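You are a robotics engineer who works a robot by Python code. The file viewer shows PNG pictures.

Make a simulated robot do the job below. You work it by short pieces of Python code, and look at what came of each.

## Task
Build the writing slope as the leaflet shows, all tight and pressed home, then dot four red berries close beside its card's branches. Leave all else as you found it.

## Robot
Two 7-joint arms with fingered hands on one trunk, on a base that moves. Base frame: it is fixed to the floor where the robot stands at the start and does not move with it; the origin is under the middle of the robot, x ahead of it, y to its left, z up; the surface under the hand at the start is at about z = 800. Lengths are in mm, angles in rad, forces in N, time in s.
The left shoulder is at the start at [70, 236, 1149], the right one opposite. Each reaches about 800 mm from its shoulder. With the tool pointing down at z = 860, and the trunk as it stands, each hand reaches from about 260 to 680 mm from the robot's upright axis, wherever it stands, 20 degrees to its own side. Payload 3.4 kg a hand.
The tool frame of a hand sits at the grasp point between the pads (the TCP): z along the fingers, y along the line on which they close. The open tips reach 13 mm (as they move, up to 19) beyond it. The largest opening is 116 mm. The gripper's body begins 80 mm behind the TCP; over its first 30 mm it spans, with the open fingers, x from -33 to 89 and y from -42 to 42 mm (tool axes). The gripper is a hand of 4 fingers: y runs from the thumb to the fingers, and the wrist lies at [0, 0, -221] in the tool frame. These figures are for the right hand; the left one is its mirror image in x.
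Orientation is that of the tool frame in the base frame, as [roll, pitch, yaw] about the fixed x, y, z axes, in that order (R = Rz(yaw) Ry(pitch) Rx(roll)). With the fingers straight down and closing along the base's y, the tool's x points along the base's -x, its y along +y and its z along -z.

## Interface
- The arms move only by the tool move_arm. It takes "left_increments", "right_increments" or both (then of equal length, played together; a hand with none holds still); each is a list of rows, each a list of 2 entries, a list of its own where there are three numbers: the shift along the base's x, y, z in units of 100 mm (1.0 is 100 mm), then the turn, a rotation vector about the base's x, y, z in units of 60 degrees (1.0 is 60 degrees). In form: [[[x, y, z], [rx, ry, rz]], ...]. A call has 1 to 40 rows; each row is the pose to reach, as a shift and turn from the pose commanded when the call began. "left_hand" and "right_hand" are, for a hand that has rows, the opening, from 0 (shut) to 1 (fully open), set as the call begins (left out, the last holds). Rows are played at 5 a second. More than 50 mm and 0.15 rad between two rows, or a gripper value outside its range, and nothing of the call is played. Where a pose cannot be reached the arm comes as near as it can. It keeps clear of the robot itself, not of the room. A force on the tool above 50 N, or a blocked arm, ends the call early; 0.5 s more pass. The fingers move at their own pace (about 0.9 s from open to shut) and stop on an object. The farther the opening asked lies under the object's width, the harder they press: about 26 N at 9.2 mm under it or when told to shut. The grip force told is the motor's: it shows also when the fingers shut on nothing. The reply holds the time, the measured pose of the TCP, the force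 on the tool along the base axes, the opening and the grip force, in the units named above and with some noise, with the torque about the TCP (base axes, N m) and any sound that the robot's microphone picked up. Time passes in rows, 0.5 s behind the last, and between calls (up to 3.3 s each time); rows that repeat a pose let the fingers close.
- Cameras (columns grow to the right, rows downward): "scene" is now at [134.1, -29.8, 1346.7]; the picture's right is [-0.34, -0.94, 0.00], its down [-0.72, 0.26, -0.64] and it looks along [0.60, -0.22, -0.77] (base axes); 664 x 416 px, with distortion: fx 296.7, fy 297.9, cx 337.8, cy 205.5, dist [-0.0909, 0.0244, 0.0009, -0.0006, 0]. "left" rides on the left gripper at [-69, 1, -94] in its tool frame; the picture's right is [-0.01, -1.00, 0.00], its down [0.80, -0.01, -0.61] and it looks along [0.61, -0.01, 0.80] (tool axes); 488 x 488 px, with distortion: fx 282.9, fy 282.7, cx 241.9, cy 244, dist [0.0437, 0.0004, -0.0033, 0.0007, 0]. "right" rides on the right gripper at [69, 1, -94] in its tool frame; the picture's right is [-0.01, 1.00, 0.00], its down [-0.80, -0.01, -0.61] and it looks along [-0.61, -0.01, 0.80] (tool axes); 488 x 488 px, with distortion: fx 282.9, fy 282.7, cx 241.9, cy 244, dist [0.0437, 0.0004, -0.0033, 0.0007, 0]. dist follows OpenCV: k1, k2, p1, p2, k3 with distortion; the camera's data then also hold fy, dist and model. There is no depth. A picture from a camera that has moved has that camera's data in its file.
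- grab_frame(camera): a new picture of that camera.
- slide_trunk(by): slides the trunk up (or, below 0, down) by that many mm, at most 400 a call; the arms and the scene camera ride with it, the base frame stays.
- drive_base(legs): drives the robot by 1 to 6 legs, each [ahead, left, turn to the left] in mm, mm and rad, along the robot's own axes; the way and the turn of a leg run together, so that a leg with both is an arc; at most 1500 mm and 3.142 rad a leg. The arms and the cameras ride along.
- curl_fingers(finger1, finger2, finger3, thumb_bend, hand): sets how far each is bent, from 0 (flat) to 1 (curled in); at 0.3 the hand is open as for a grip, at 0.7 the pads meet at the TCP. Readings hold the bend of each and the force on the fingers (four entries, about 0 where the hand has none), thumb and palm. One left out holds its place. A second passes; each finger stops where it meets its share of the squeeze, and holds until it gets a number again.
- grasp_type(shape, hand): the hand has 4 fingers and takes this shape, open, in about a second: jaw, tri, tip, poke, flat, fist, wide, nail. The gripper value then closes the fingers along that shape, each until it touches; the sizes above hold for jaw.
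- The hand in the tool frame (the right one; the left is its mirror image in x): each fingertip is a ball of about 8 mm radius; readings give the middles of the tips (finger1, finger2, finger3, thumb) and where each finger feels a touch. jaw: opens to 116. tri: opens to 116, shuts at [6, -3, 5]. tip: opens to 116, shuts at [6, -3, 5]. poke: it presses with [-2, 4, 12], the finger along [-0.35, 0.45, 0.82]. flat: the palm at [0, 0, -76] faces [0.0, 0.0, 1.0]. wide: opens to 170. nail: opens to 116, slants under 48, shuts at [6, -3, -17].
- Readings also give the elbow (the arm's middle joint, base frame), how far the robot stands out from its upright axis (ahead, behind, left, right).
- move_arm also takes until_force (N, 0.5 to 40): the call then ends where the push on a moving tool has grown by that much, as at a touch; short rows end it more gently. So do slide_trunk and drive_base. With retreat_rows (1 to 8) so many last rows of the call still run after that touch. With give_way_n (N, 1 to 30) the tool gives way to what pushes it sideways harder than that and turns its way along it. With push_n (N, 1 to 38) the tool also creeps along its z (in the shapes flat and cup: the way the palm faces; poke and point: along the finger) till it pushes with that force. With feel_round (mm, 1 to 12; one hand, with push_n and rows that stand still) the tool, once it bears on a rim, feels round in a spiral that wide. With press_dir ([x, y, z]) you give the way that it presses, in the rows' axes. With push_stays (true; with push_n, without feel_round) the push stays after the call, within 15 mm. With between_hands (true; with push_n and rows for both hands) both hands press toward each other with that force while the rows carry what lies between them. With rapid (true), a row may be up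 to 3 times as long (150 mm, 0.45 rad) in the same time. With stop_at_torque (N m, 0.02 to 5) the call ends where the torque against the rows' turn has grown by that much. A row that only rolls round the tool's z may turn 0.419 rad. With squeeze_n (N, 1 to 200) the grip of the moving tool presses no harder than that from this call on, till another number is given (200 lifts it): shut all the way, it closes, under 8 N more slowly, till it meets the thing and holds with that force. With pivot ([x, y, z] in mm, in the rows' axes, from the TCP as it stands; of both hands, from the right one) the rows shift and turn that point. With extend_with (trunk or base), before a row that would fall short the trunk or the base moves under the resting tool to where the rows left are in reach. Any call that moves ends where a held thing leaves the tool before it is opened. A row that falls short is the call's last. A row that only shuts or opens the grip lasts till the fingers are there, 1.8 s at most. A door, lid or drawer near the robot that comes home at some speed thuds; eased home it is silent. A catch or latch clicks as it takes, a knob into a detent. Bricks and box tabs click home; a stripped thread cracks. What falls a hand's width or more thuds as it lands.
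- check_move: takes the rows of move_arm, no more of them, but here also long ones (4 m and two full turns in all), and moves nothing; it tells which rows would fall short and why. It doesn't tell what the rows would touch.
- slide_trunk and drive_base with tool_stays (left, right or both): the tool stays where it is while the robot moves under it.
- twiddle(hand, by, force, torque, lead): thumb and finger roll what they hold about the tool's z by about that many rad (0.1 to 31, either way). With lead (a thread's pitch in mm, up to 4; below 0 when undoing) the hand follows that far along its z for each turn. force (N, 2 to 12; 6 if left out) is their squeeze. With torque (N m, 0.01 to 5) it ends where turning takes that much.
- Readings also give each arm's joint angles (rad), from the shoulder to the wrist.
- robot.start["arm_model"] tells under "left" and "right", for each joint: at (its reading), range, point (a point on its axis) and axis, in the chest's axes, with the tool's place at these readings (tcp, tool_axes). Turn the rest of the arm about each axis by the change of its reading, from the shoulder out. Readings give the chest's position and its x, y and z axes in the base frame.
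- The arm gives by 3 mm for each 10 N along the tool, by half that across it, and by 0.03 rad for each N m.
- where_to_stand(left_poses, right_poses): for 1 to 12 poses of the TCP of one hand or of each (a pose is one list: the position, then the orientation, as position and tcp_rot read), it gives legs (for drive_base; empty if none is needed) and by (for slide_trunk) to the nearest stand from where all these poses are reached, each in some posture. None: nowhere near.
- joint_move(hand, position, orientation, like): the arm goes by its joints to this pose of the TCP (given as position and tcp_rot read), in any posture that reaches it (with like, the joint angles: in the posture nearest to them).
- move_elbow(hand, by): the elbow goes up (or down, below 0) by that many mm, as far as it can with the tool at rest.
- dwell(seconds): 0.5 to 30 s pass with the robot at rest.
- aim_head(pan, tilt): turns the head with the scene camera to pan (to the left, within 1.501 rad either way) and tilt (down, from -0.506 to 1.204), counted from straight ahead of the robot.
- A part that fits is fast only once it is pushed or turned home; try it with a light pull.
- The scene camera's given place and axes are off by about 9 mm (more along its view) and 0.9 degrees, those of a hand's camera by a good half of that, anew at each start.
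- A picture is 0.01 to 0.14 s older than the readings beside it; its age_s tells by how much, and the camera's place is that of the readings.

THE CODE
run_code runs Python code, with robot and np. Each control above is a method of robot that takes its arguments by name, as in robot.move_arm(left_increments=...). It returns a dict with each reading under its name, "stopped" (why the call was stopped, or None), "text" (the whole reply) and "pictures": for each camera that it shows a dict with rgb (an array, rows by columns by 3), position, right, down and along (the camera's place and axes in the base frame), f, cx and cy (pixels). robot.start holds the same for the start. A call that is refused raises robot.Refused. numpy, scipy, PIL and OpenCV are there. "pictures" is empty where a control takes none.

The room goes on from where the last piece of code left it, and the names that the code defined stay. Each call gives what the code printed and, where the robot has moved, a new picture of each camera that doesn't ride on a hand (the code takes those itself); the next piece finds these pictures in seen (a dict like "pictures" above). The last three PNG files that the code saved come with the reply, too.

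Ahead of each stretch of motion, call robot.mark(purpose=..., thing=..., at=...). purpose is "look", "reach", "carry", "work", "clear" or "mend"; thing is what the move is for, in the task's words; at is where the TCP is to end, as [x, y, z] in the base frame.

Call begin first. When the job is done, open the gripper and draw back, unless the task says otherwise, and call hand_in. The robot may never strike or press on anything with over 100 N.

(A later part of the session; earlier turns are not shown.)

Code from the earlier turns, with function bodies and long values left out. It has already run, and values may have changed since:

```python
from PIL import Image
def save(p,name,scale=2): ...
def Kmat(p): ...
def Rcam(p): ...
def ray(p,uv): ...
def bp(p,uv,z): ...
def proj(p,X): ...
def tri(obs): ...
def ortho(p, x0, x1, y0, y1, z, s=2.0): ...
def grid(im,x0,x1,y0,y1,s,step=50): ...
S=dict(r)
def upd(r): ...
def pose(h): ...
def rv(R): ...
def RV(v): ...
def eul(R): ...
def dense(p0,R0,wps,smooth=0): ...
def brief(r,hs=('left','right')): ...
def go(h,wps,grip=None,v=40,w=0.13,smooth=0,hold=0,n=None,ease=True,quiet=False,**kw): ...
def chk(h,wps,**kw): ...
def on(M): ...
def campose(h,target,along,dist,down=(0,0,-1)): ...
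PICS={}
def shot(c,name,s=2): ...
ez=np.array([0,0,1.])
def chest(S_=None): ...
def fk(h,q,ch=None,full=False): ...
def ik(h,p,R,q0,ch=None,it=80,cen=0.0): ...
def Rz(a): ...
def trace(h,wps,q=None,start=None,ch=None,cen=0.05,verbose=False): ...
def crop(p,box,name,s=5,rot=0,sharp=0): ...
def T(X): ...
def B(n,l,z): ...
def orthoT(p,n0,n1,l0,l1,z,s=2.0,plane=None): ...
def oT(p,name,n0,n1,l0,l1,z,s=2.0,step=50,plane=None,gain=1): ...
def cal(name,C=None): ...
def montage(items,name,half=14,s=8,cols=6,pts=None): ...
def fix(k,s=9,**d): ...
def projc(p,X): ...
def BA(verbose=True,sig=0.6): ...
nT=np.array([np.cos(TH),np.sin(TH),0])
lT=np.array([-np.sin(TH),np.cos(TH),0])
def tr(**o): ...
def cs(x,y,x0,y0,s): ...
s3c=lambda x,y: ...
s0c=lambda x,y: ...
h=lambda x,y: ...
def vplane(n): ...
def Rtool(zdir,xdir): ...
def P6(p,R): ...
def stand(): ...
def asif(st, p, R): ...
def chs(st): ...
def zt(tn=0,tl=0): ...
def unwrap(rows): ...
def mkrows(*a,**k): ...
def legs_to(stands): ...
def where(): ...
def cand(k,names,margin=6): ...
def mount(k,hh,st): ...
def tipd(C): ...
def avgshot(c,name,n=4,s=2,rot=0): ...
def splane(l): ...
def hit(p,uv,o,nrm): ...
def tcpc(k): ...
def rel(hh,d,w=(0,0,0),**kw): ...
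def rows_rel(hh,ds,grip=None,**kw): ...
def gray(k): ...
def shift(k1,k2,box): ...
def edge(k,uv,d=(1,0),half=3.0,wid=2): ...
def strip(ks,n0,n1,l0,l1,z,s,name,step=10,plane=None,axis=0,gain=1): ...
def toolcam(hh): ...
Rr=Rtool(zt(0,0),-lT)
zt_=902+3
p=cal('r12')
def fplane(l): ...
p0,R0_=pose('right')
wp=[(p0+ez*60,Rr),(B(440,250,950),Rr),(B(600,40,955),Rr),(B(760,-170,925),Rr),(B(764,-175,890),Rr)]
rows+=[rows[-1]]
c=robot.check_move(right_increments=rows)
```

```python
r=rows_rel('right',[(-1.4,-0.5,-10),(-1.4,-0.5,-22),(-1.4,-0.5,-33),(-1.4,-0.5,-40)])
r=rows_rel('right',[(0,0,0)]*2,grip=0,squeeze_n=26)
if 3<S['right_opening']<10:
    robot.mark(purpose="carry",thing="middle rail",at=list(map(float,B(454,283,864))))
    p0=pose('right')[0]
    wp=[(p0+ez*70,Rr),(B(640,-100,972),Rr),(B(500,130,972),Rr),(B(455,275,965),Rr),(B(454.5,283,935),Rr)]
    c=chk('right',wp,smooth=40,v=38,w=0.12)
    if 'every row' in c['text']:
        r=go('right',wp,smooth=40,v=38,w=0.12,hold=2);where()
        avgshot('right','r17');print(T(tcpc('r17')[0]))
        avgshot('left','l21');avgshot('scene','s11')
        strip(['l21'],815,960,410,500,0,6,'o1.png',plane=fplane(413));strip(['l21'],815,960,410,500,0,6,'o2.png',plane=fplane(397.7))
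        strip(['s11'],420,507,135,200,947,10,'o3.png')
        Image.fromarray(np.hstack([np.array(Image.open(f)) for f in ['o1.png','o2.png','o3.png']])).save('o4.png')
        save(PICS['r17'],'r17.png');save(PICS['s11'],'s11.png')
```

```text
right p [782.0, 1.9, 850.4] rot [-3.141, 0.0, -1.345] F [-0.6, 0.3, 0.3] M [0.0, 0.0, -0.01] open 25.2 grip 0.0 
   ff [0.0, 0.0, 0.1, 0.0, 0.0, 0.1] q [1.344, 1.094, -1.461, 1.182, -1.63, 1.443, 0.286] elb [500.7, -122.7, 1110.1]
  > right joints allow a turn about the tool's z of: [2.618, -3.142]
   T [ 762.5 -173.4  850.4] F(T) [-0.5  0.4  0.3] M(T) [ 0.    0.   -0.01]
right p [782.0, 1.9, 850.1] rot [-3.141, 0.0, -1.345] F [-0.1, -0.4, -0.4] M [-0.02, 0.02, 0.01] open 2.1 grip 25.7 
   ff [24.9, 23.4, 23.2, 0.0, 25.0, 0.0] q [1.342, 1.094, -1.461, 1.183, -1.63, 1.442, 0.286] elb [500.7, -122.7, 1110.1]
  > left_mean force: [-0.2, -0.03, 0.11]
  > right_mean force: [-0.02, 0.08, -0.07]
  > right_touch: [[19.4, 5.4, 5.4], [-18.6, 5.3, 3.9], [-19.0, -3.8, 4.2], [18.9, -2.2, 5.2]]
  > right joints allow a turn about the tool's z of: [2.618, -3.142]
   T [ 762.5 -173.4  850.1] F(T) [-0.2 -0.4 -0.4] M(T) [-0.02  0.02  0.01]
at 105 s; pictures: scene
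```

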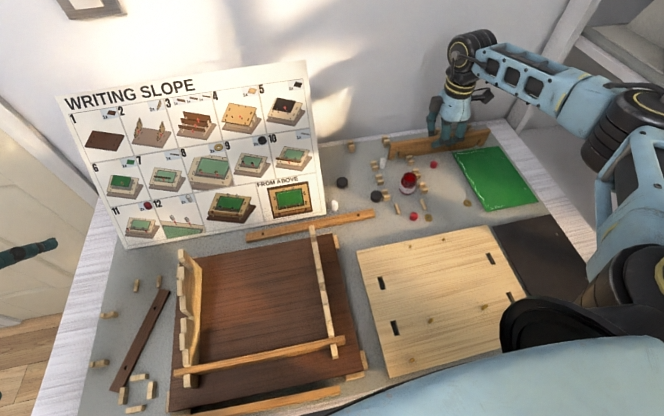

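```python
avgshot('right','r17a')
robot.mark(purpose="carry",thing="middle rail",at=list(map(float,B(454,283,864))))
p0=pose('right')[0]
wp=[(p0+ez*70,Rr),(B(640,-100,972),Rr),(B(500,130,972),Rr),(B(455,275,965),Rr),(B(454.5,283,937),Rr)]
c=chk('right',wp,smooth=40,v=38,w=0.12)
if 'every row' in c['text']:
    r=go('right',wp,smooth=40,v=38,w=0.12,hold=2);where()
    avgshot('right','r17');print(T(tcpc('r17')[0]))
    avgshot('left','l21');avgshot('scene','s11')
    strip(['l21'],815,960,410,500,0,6,'o1.png',plane=fplane(413));strip(['l21'],815,960,410,500,0,6,'o2.png',plane=fplane(397.7))
    strip(['s11'],420,507,135,200,949,10,'o3.png')
    Image.fromarray(np.hstack([np.array(Image.open(f)) for f in ['o1.png','o2.png','o3.png']])).save('o4.png')
    save(PICS['r17'],'r17.png');save(PICS['s11'],'s11.png')
```

```text
19 rows: every row is in reach
right fingertips at the last pose, as now bent (base frame): [[374.0, 355.0, 931.0], [366.0, 392.0, 933.0], [383.0, 396.0, 932.0], [392.0, 359.0, 932.0]]
right p [379.6, 376.2, 935.4] rot [-3.141, 0.0, -1.345] F [0.0, -0.7, -1.2] M [-0.03, 0.03, 0.01] open 2.4 grip 25.6 
   ff [25.6, 23.4, 23.4, 0.1, 25.6, 0.1] q [1.578, 0.208, -1.529, 1.988, -1.55, 1.606, 1.981] elb [533.0, 113.8, 1145.7]
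  > left_mean force: [0.02, 0.12, 0.02]
  > right_mean force: [0.18, 0.57, -1.08]
  > right_touch: [[19.3, 5.2, 5.0], [-19.5, 5.7, 4.1], [-19.2, -4.2, 4.8], [18.8, -4.2, 3.5]]
  > right joints allow a turn about the tool's z of: [1.047, -4.887]
stand [155.7 182.1] 0.197 chest z 1143.2
left T [462.2 564.6 964.2] elbow [ 170.  700. 1138.]
right T [454.2 281.6 935.4] elbow [ 545.   -9. 1146.]
[454.645 283.4   935.274]
at 110 s; pictures: scene, o4.png, r17.png, s11.png
```

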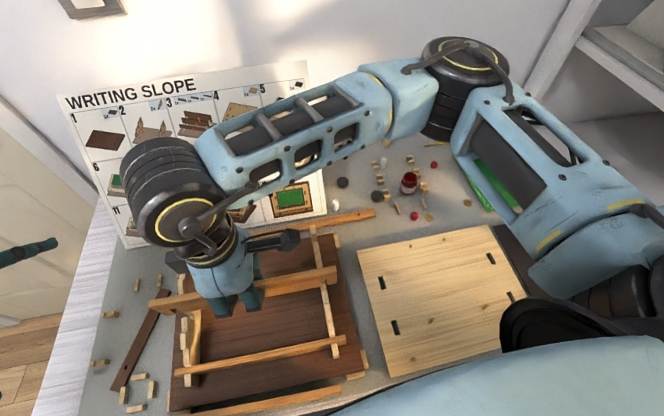

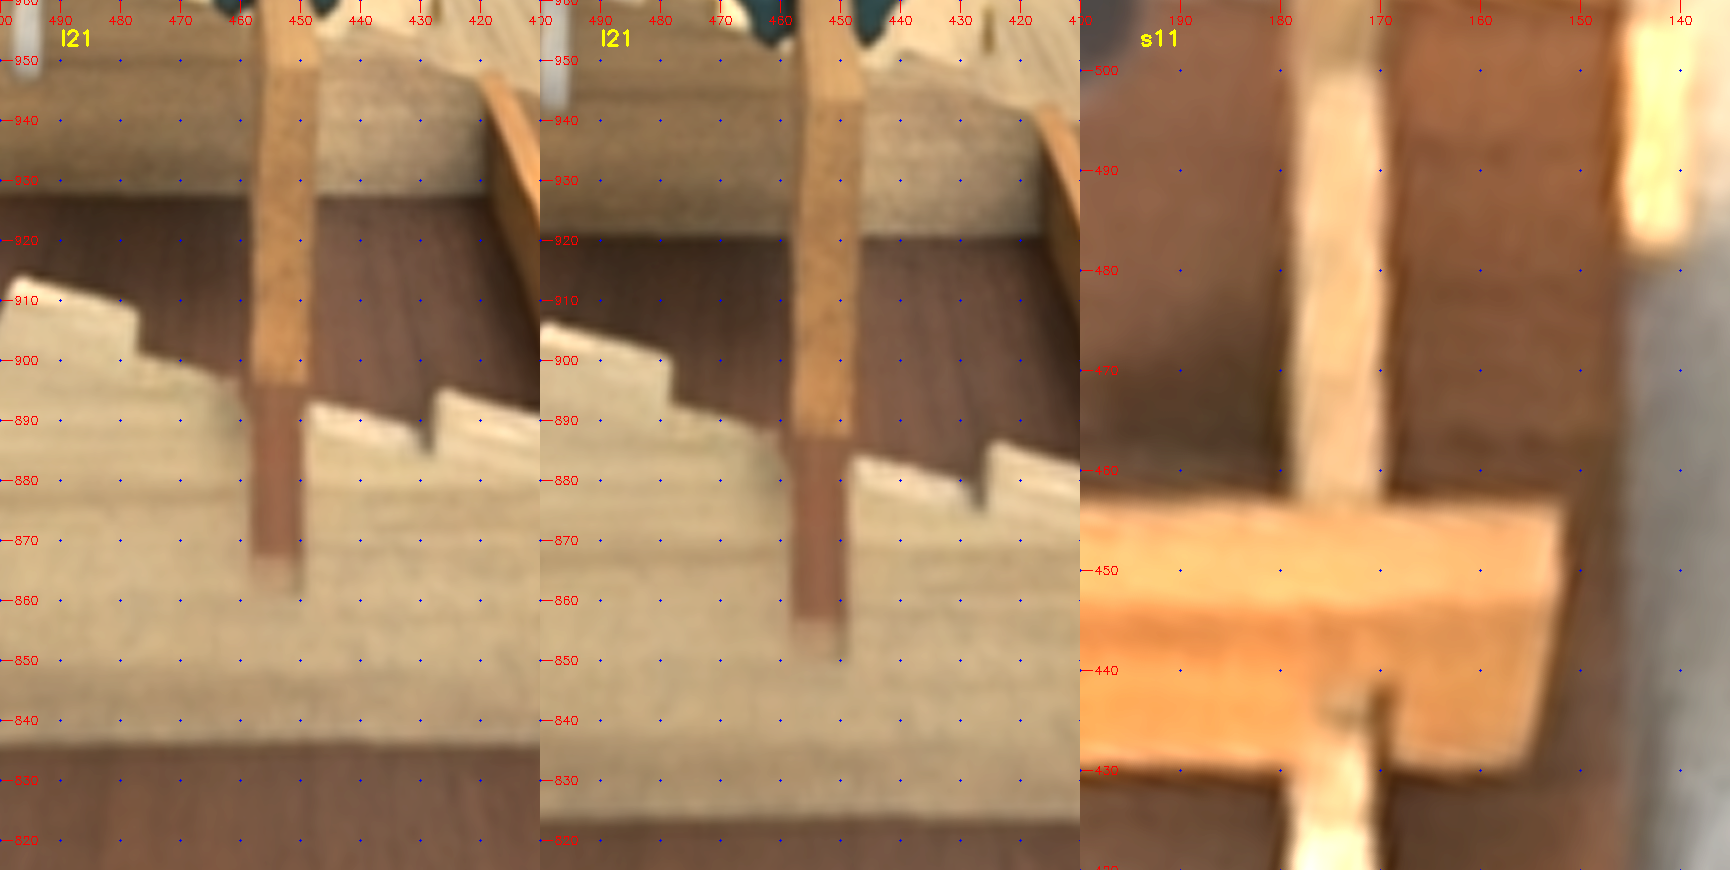

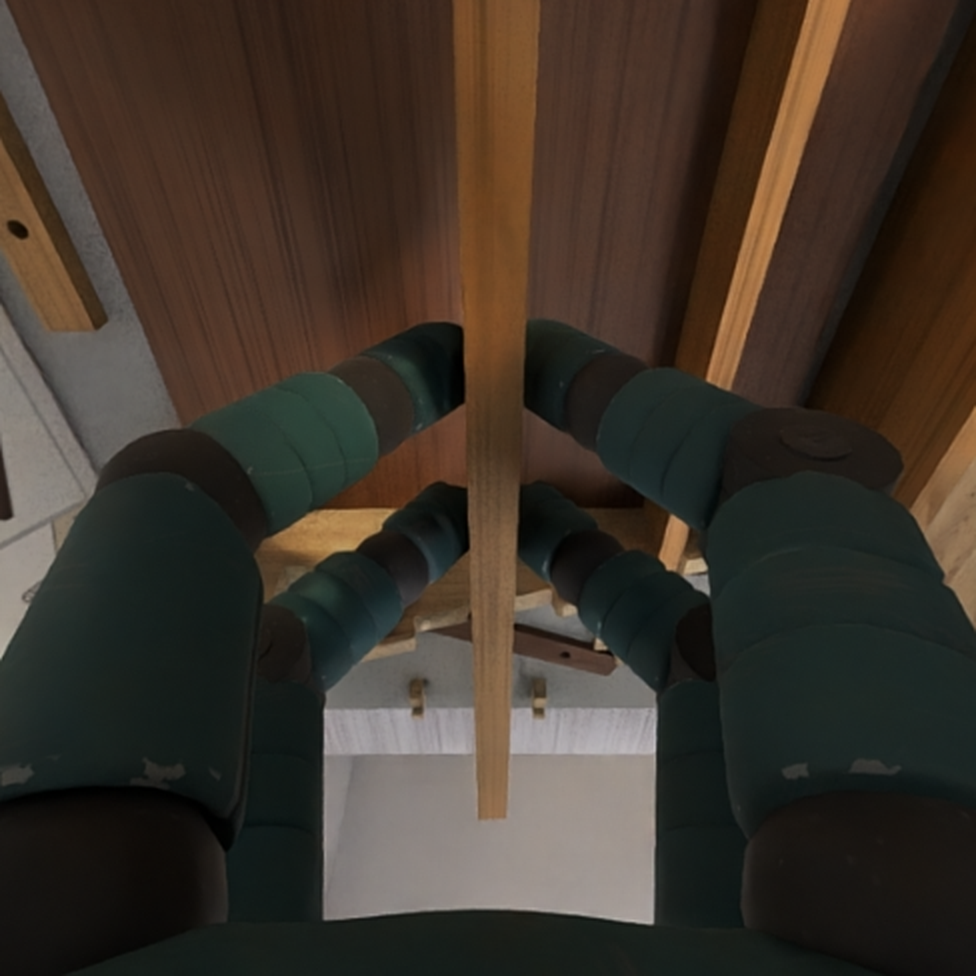

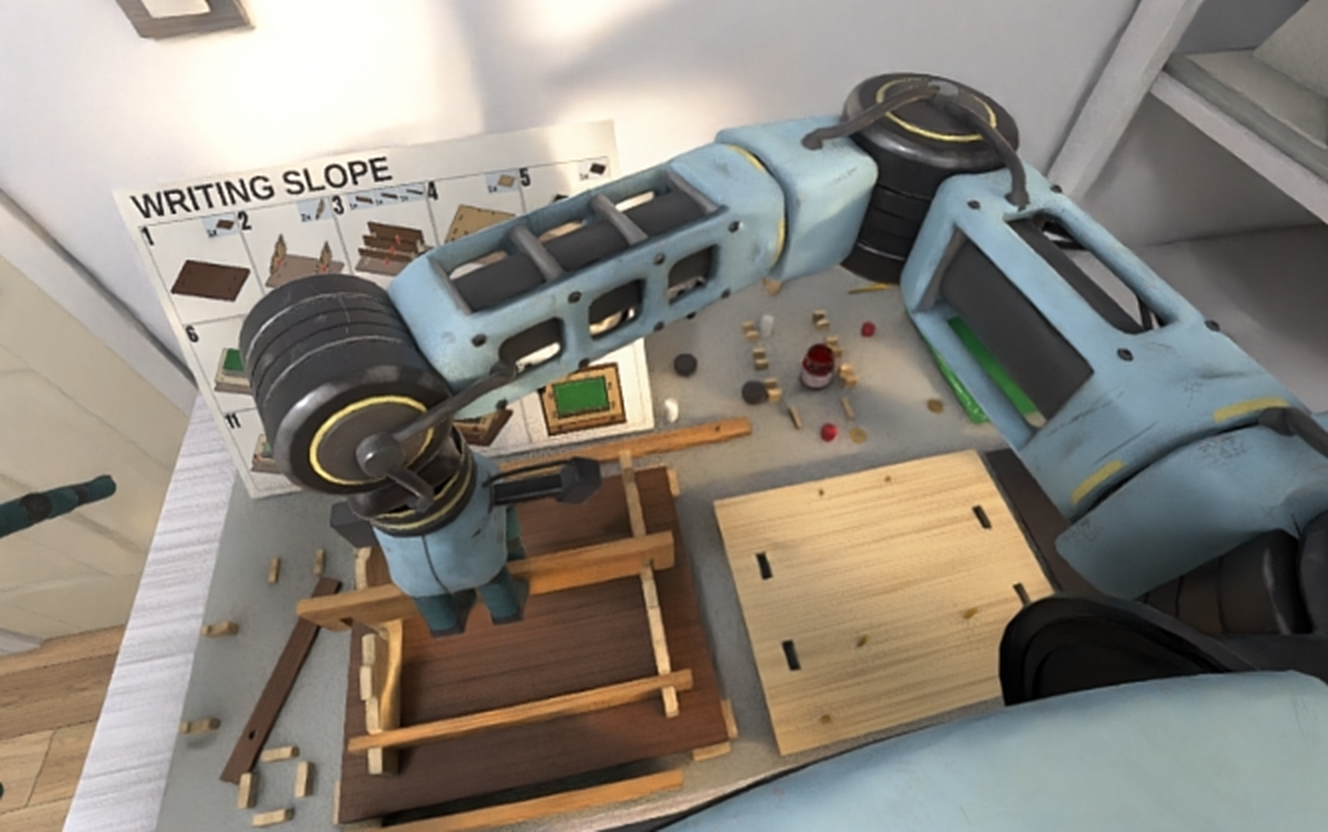

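```python
robot.mark(purpose="work",thing="middle rail",at=list(map(float,B(455,283,864))))
ds=[(0.6,0.6,-3,0,0.014,0)]+[(1.2,1.2,-z,0,0.028,0) for z in (8,13,18,23,28,33,37,41,45,50,55,60,65,69,72,75,78,81)]
r=rows_rel('right',ds,until_force=15)
avgshot('left','l22');avgshot('right','r18')
strip(['l22'],815,960,410,500,0,6,'l22.png',plane=fplane(413))
```

```text
STOPPED: stopped in row 19 (right hand): the force on the tool changed by as much as was asked; the commanded pose now lies on the row's line, as far along as the tool got
right p [381.1, 378.6, 863.3] rot [3.113, 0.002, -1.343] F [-0.2, 0.0, 2.6] M [0.0, 0.0, 0.02] open 2.7 grip 25.7 
   ff [27.9, 25.9, 25.3, 0.0, 28.1, 0.0] q [1.461, 0.211, -1.663, 1.95, -1.691, 1.491, 1.944] elb [533.9, 113.9, 1108.8]
  > right_touch: [[19.3, 4.6, 5.0], [-19.0, 5.6, 3.8], [-18.7, -3.9, 5.6], [19.4, -4.3, 3.9]]
  > right joints allow a turn about the tool's z of: [1.047, -4.887]
  > stopped in row 19 (right hand): the force on the tool changed by as much as was asked; the commanded pose now lies on the row's line, as far along as the tool got
   T [456.2 283.6 863.3] F(T) [-0.2  0.   2.6] M(T) [0.   0.   0.02]
at 115 s; pictures: scene, r18.png, l22.png
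```

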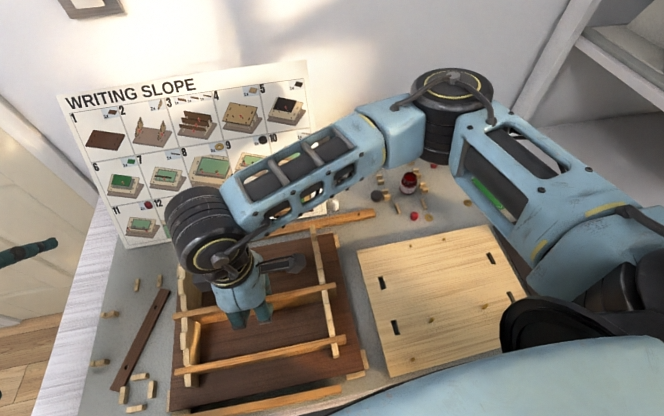

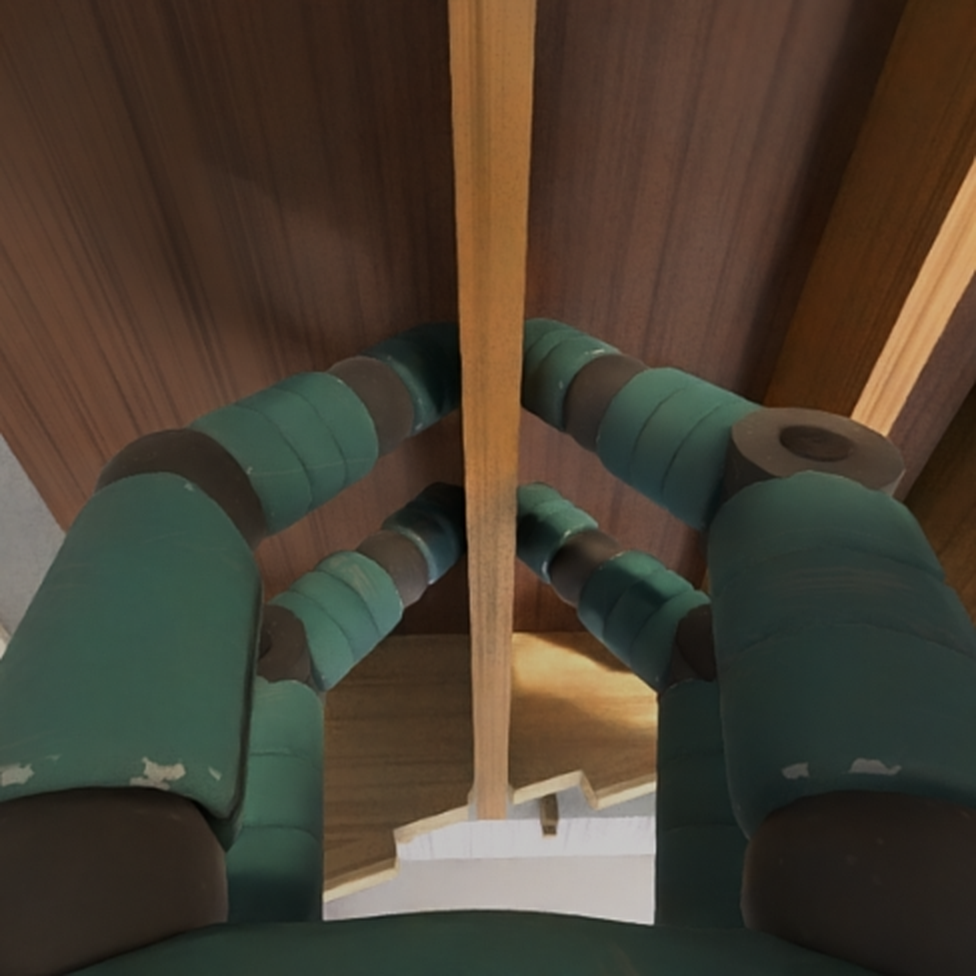

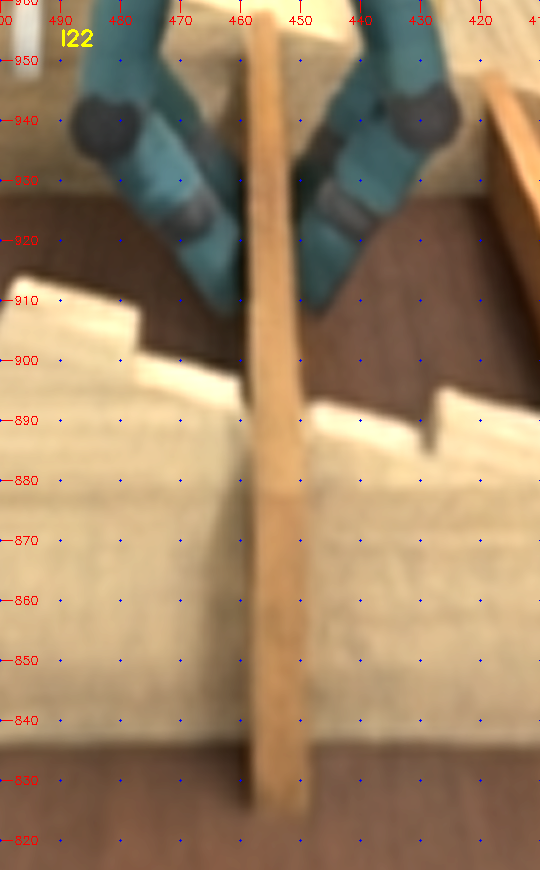

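```python
stC=(20,120,0)
Rout_R=Rtool(zt(0,0.3),-lT)   # right hand, wrist leaning to the right, camera outside
Rout_L=Rtool(zt(0,-0.3),-lT)
wait=asif(stC,B(470,-20,950),Rout_R);print(T(wait[0]))
robot.mark(purpose="clear",thing="middle rail",at=list(map(float,wait[0])))
p0,R0_=pose('right')
wp=[(p0+ez*80,Rr),wait]
rows=[[[0,0,0],[0,0,0]]]+mkrows(p0,R0_,wp,smooth=40,w=0.13)
c=robot.check_move(right_increments=rows);print(c['text'])
if 'every row' in c['text']:
    r=upd(robot.move_arm(right_increments=rows,right_hand=0.3));brief(r,('right',));where()
    avgshot('right','r19')
    robot.mark(purpose="reach",thing="tall rail",at=list(map(float,B(312,307,868))))
    r=upd(robot.drive_base(legs=legs_to([stC])));brief(r,())
    r=upd(robot.aim_head(pan=0.1,tilt=1.0))
    r=upd(robot.grasp_type(shape='jaw',hand='left'));where()
    avgshot('scene','s12');avgshot('right','r20');avgshot('left','l23')
```

```text
[624.35  132.836 950.   ]
every row is in reach
right fingertips at the last pose, as now bent (base frame): [[576.0, 249.0, 940.0], [561.0, 281.0, 952.0], [578.0, 289.0, 952.0], [592.0, 256.0, 941.0]]
right p [579.5, 266.2, 950.0] rot [3.14, 0.3, -1.152] F [-1.3, 0.7, 0.5] M [0.01, -0.03, 0.01] open 35.4 grip 0.1 
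   ff [0.2, 0.1, 0.0, 0.0, 0.0, 0.1] q [1.442, 0.949, -1.358, 1.93, -1.436, 1.449, 0.977] elb [524.9, -85.2, 1124.1]
  > right joints allow a turn about the tool's z of: [1.92, -3.84]
stand [155.7 182.1] 0.197 chest z 1143.2
left T [462.2 564.1 964.4] elbow [ 171.  703. 1138.]
right T [624.4 129.6 950. ] elbow [ 492. -201. 1124.]
stand [ 21.3 120.9] 0.004 chest z 1142.9
left T [393.5 433.7 965.1] elbow [ 132.  626. 1139.]
right T [467.6 -24.9 949.9] elbow [ 271. -322. 1122.]
at 122 s; pictures: scene, s12.png, r20.png, l23.png
```

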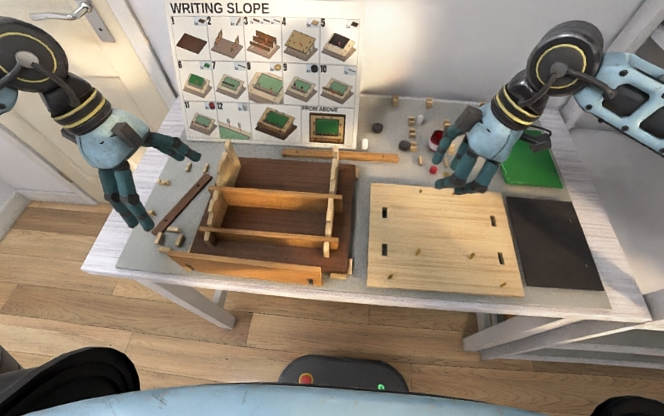

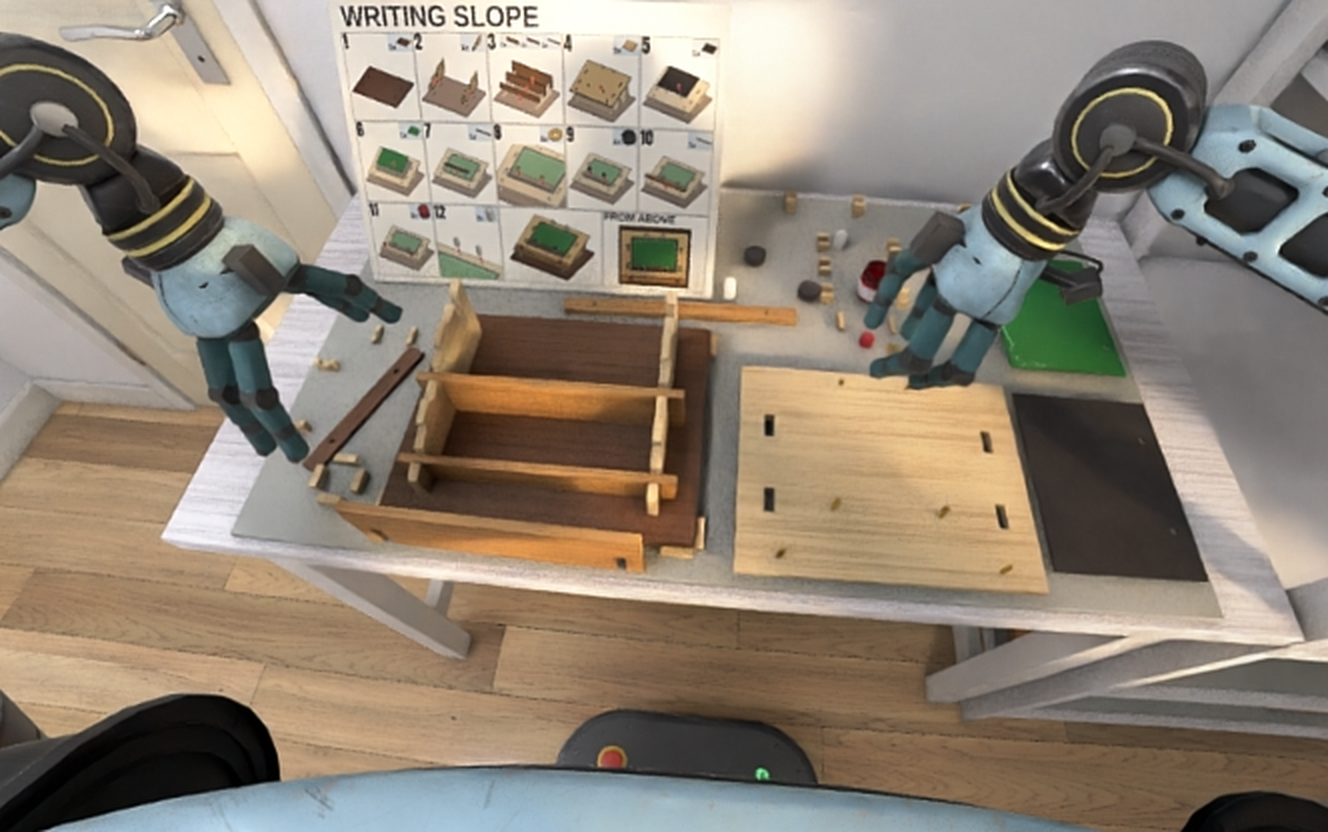

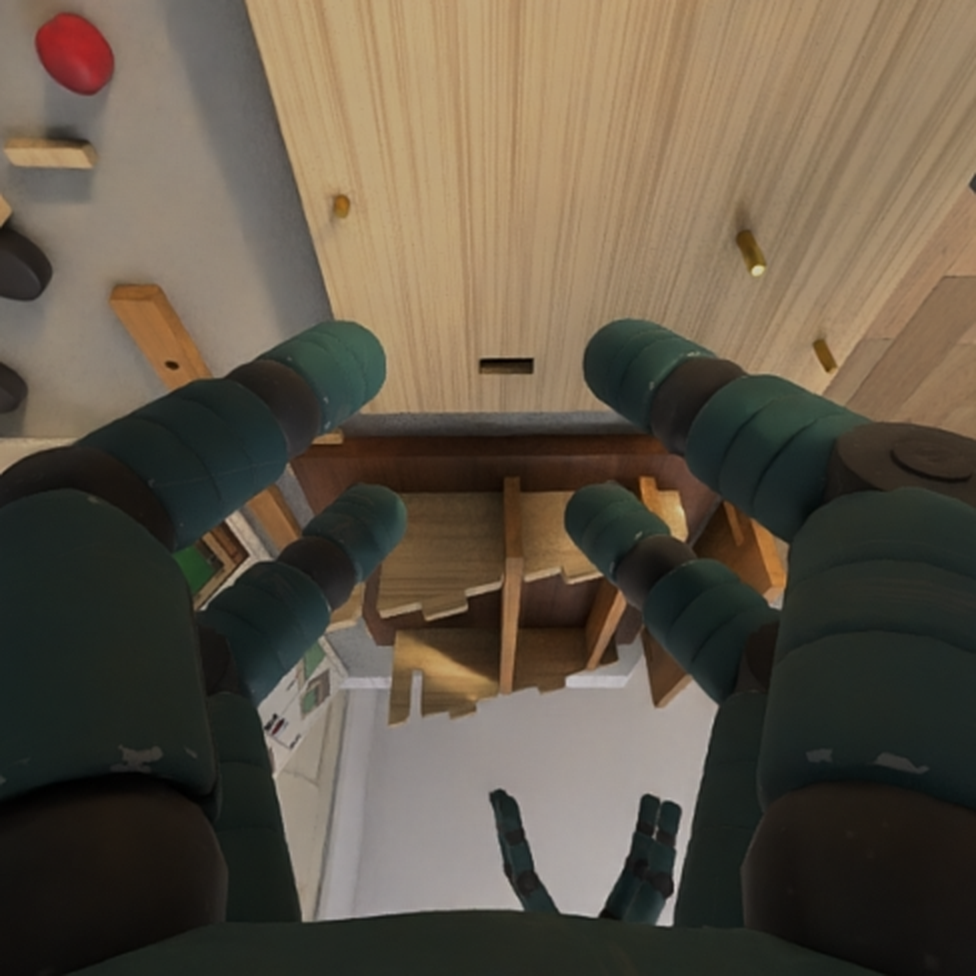

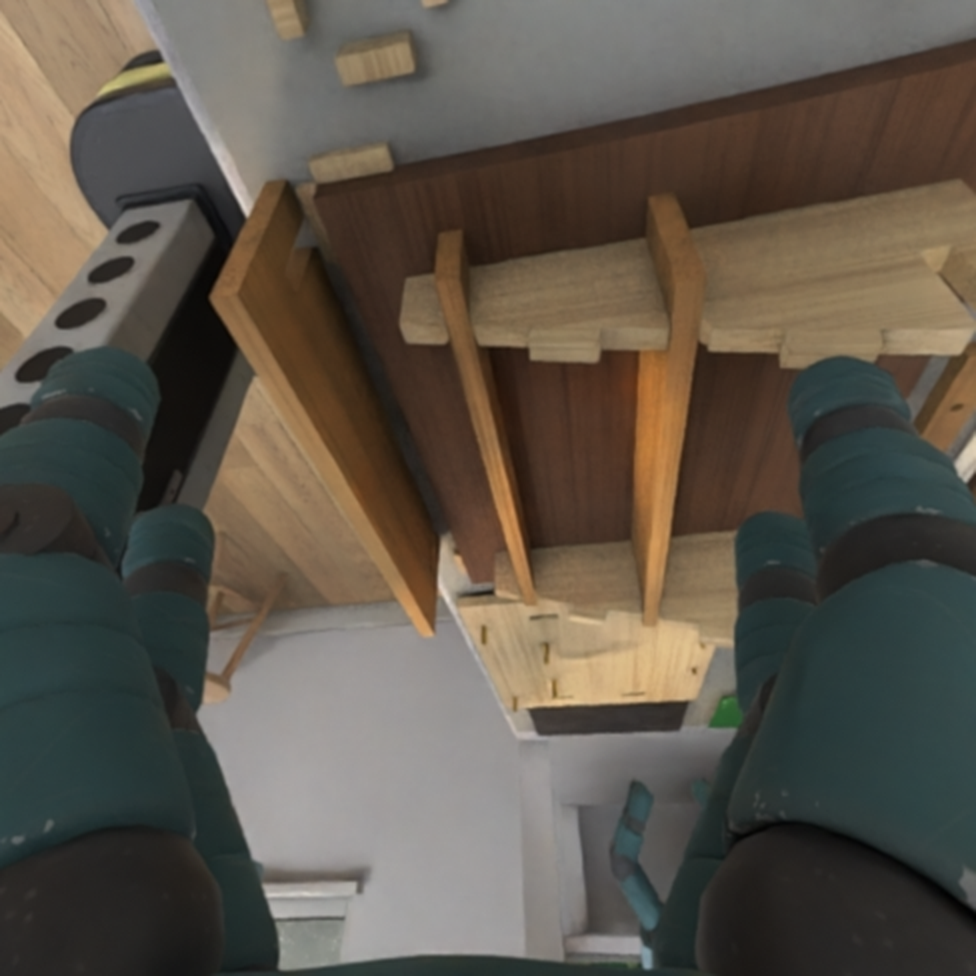

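```python
Rt=Rz(-0.015)@Rr
robot.mark(purpose="reach",thing="tall rail",at=list(map(float,B(312.3,307,870))))
wp=[(B(318,315,945),Rt),(B(312.3,307,912),Rt)]
c=chk('left',wp)
if 'every row' in c['text']:
    go('left',wp,grip=0.28,smooth=30,hold=1,v=30);where()
    avgshot('left','l24');print(T(tcpc('l24')[0]))
    strip(['l24','l23','s12'],285,340,160,455,883,4.6,'o1.png')
```

```text
6 rows: left hand would fall short: row 5, 6 (row 5: joint 4 at its end (1 is at the shoulder); short by 17.0 mm and 0.017 rad; the last pose is in reach with the trunk moved by 50.0 mm; with extend_with the robot looks for a place from which the rows are in reach)
left fingertips at the last pose, as now bent (base frame): [[166.0, 373.0, 908.0], [174.0, 335.0, 908.0], [305.0, 363.0, 908.0], [297.0, 400.0, 907.0]]
at 122 s; pictures: scene
```

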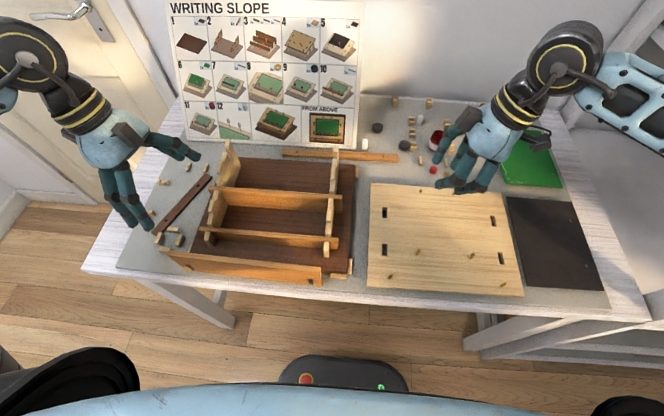

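```python
r=upd(robot.drive_base(legs=[[-50,0,0]]));brief(r,());where()
c=chk('left',wp)
if 'every row' in c['text']:
    go('left',wp,grip=0.28,smooth=30,hold=1,v=30);where()
    avgshot('left','l24');print(T(tcpc('l24')[0]))
    strip(['l24','l23','s12'],285,340,160,455,883,4.6,'o1.png')
```

```text
stand [-26.8 118.1] 0.001 chest z 1143.6
left T [342.7 433.2 966. ] elbow [  81.  628. 1140.]
right T [416.5 -24.6 951. ] elbow [ 223. -325. 1126.]
5 rows: every row is in reach
left fingertips at the last pose, as now bent (base frame): [[168.0, 373.0, 907.0], [175.0, 336.0, 906.0], [305.0, 364.0, 907.0], [297.0, 401.0, 906.0]]
left p [236.8, 367.8, 909.9] rot [3.141, -0.003, -1.357] F [0.0, -0.6, -0.6] M [-0.01, -0.04, -0.01] open 31.7 grip 0.1 
   ff [0.0, 0.1, 0.0, 0.0, 0.0, 0.1] q [1.091, 1.054, -1.117, 2.356, -1.714, 1.751, 1.223] elb [51.4, 605.6, 1082.6]
  > left joints allow a turn about the tool's z of: [4.189, -1.745]
stand [-26.8 118.1] 0.001 chest z 1143.0
left T [313.2 305.4 909.9] elbow [ 186.  579. 1083.]
right T [419.  -25.2 950.1] elbow [ 223. -325. 1126.]
[311.828 305.99  908.541]
at 126 s; pictures: scene, l24.png, o1.png
```

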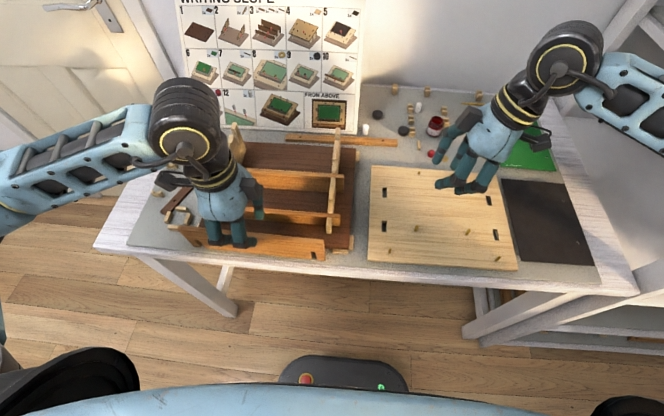

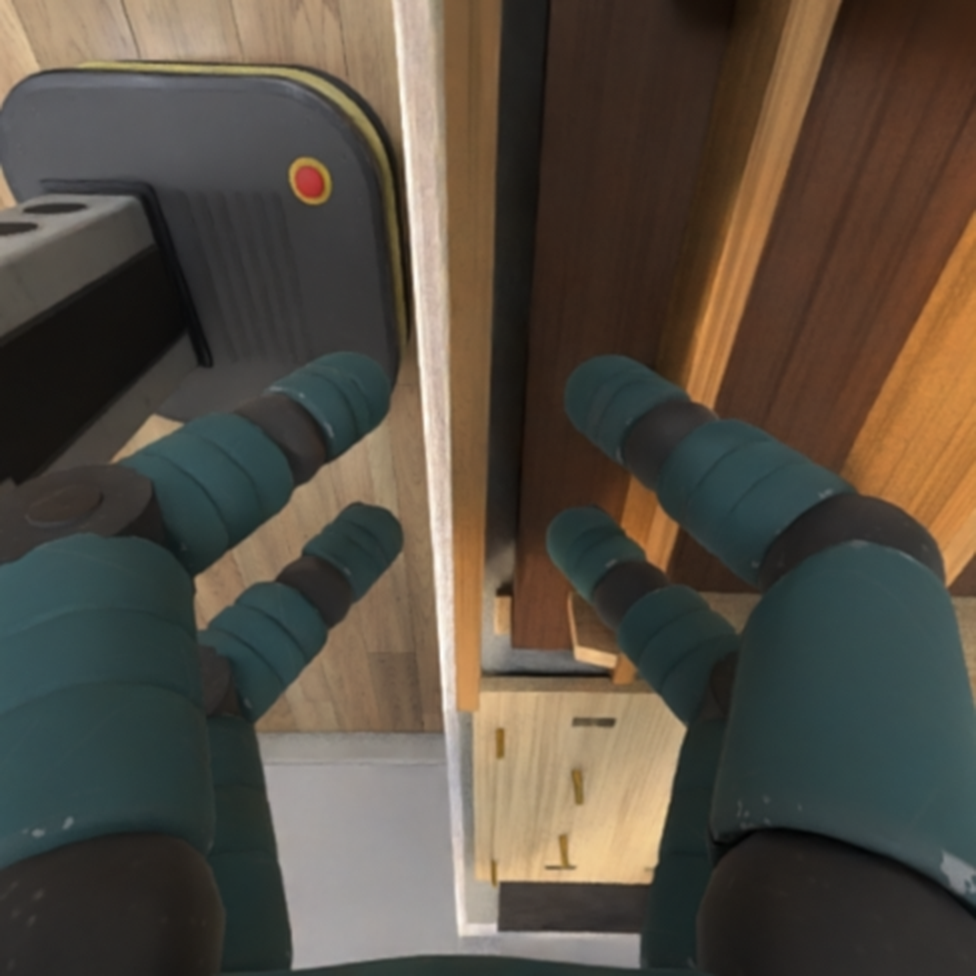

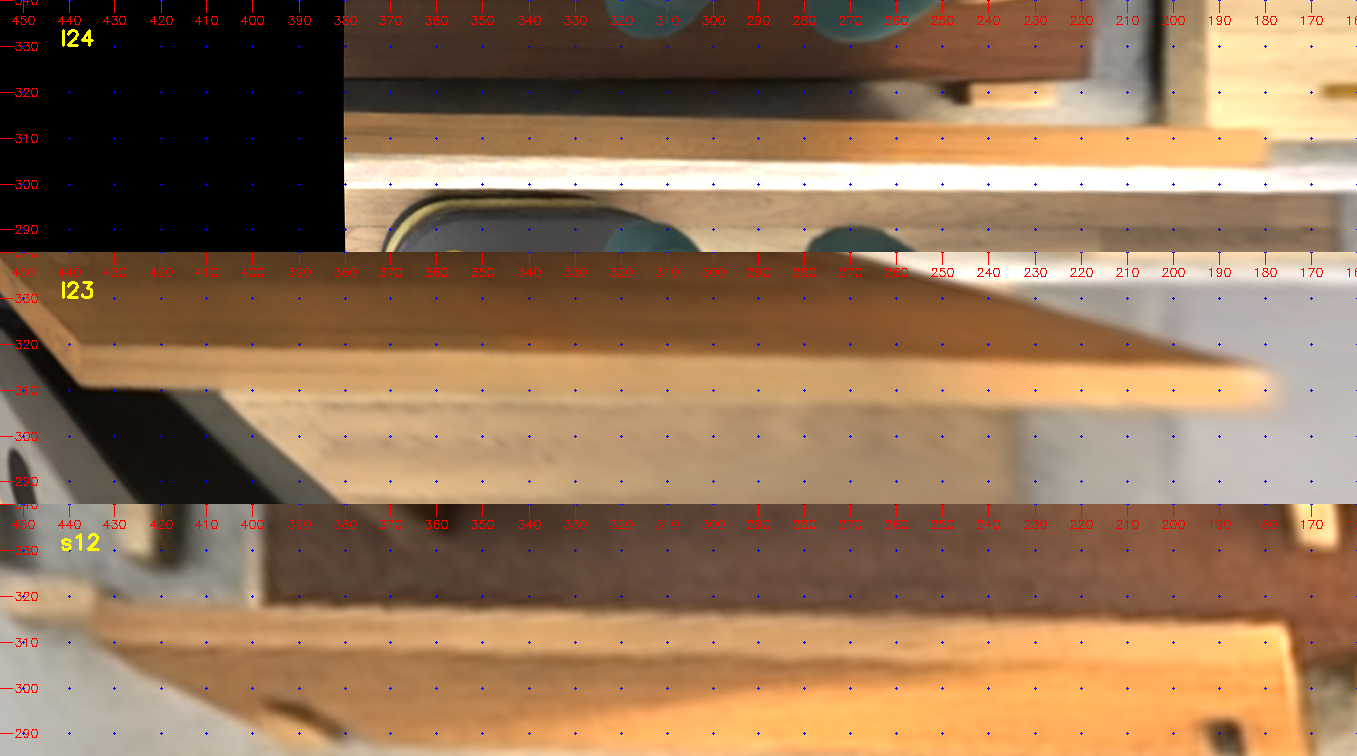

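```python
def held(hh,lo=6,hi=13):
    f=S[hh+'_finger forces'];return sum(x>4 for x in f)>=2
r=rows_rel('left',[(-1.7,1.3,-10),(-1.7,1.3,-22),(-1.7,1.3,-33),(-1.7,1.3,-39)])
r=rows_rel('left',[(0,0,0)]*2,grip=0,squeeze_n=26)
if held('left'):
    robot.mark(purpose="carry",thing="tall rail",at=list(map(float,B(532,283,885))))
    p0=pose('left')[0];Rt2=Rz(-0.003)@Rr
    wp=[(p0+ez*70,Rt),(B(370,302,992),Rt),(B(525,284,992),Rt2),(B(532,283,975),Rt2)]
    c=chk('left',wp,smooth=30,v=38,w=0.12)
    if 'every row' in c['text']:
        r=go('left',wp,smooth=30,v=38,w=0.12,hold=2);where()
        avgshot('left','l25');print(T(tcpc('l25')[0]))
        avgshot('right','r21');avgshot('scene','s13')
```

```text
left p [234.2, 369.5, 873.1] rot [3.139, -0.003, -1.357] F [0.0, -0.2, 0.6] M [0.05, 0.0, 0.01] open 31.7 grip 0.0 
   ff [0.1, 0.0, 0.0, 0.1, 0.0, 0.0] q [1.012, 1.068, -1.178, 2.347, -1.829, 1.672, 1.199] elb [42.7, 605.9, 1068.9]
  > left joints allow a turn about the tool's z of: [4.189, -1.745]
   T [311.  307.6 873.1] F(T) [-0.  -0.2  0.6] M(T) [ 0.05 -0.01  0.01]
left p [234.2, 369.5, 872.8] rot [3.141, -0.005, -1.357] F [-0.1, 0.0, -0.1] M [0.03, -0.01, 0.02] open 2.7 grip 25.7 
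   ff [24.6, 24.5, 24.2, 0.0, 24.9, 0.0] q [1.012, 1.068, -1.178, 2.347, -1.829, 1.67, 1.199] elb [42.7, 605.9, 1068.9]
  > left_mean force: [-0.08, 0.0, 0.17]
  > left_touch: [[-18.8, 6.8, 3.4], [18.8, 6.4, 3.2], [19.3, -2.0, 5.0], [-18.8, -2.6, 3.7]]
  > right_mean force: [0.03, 0.11, 0.21]
  > left joints allow a turn about the tool's z of: [4.189, -1.745]
   T [311.  307.6 872.8] F(T) [-0.1  0.  -0.1] M(T) [ 0.03 -0.02  0.02]
10 rows: every row is in reach
left fingertips at the last pose, as now bent (base frame): [[440.0, 411.0, 970.0], [449.0, 374.0, 969.0], [467.0, 378.0, 970.0], [458.0, 415.0, 970.0]]
left p [455.1, 393.6, 973.2] rot [3.135, 0.006, -1.348] F [-0.3, -0.2, -1.8] M [-0.01, 0.01, 0.0] open 3.3 grip 26.4 
   ff [25.1, 24.7, 24.5, 0.0, 25.4, 0.1] q [1.531, 0.513, -1.333, 1.285, -1.67, 1.773, 0.75] elb [180.8, 517.9, 1139.1]
  > left_mean force: [1.17, 0.43, -1.55]
  > left_touch: [[-19.7, 8.0, 4.1], [18.9, 6.8, 3.7], [19.0, -1.5, 4.6], [-19.4, -1.4, 4.1]]
  > right_mean force: [0.5, 0.32, 0.12]
  > left joints allow a turn about the tool's z of: [3.665, -2.269]
stand [-26.8 118.1] 0.001 chest z 1141.9
left T [531.7 281.6 973.2] elbow [ 292.  464. 1139.]
right T [419.  -25.4 950.1] elbow [ 225. -326. 1123.]
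[530.921 282.813 973.613]
at 131 s; pictures: scene, l25.png, r21.png, s13.png
```

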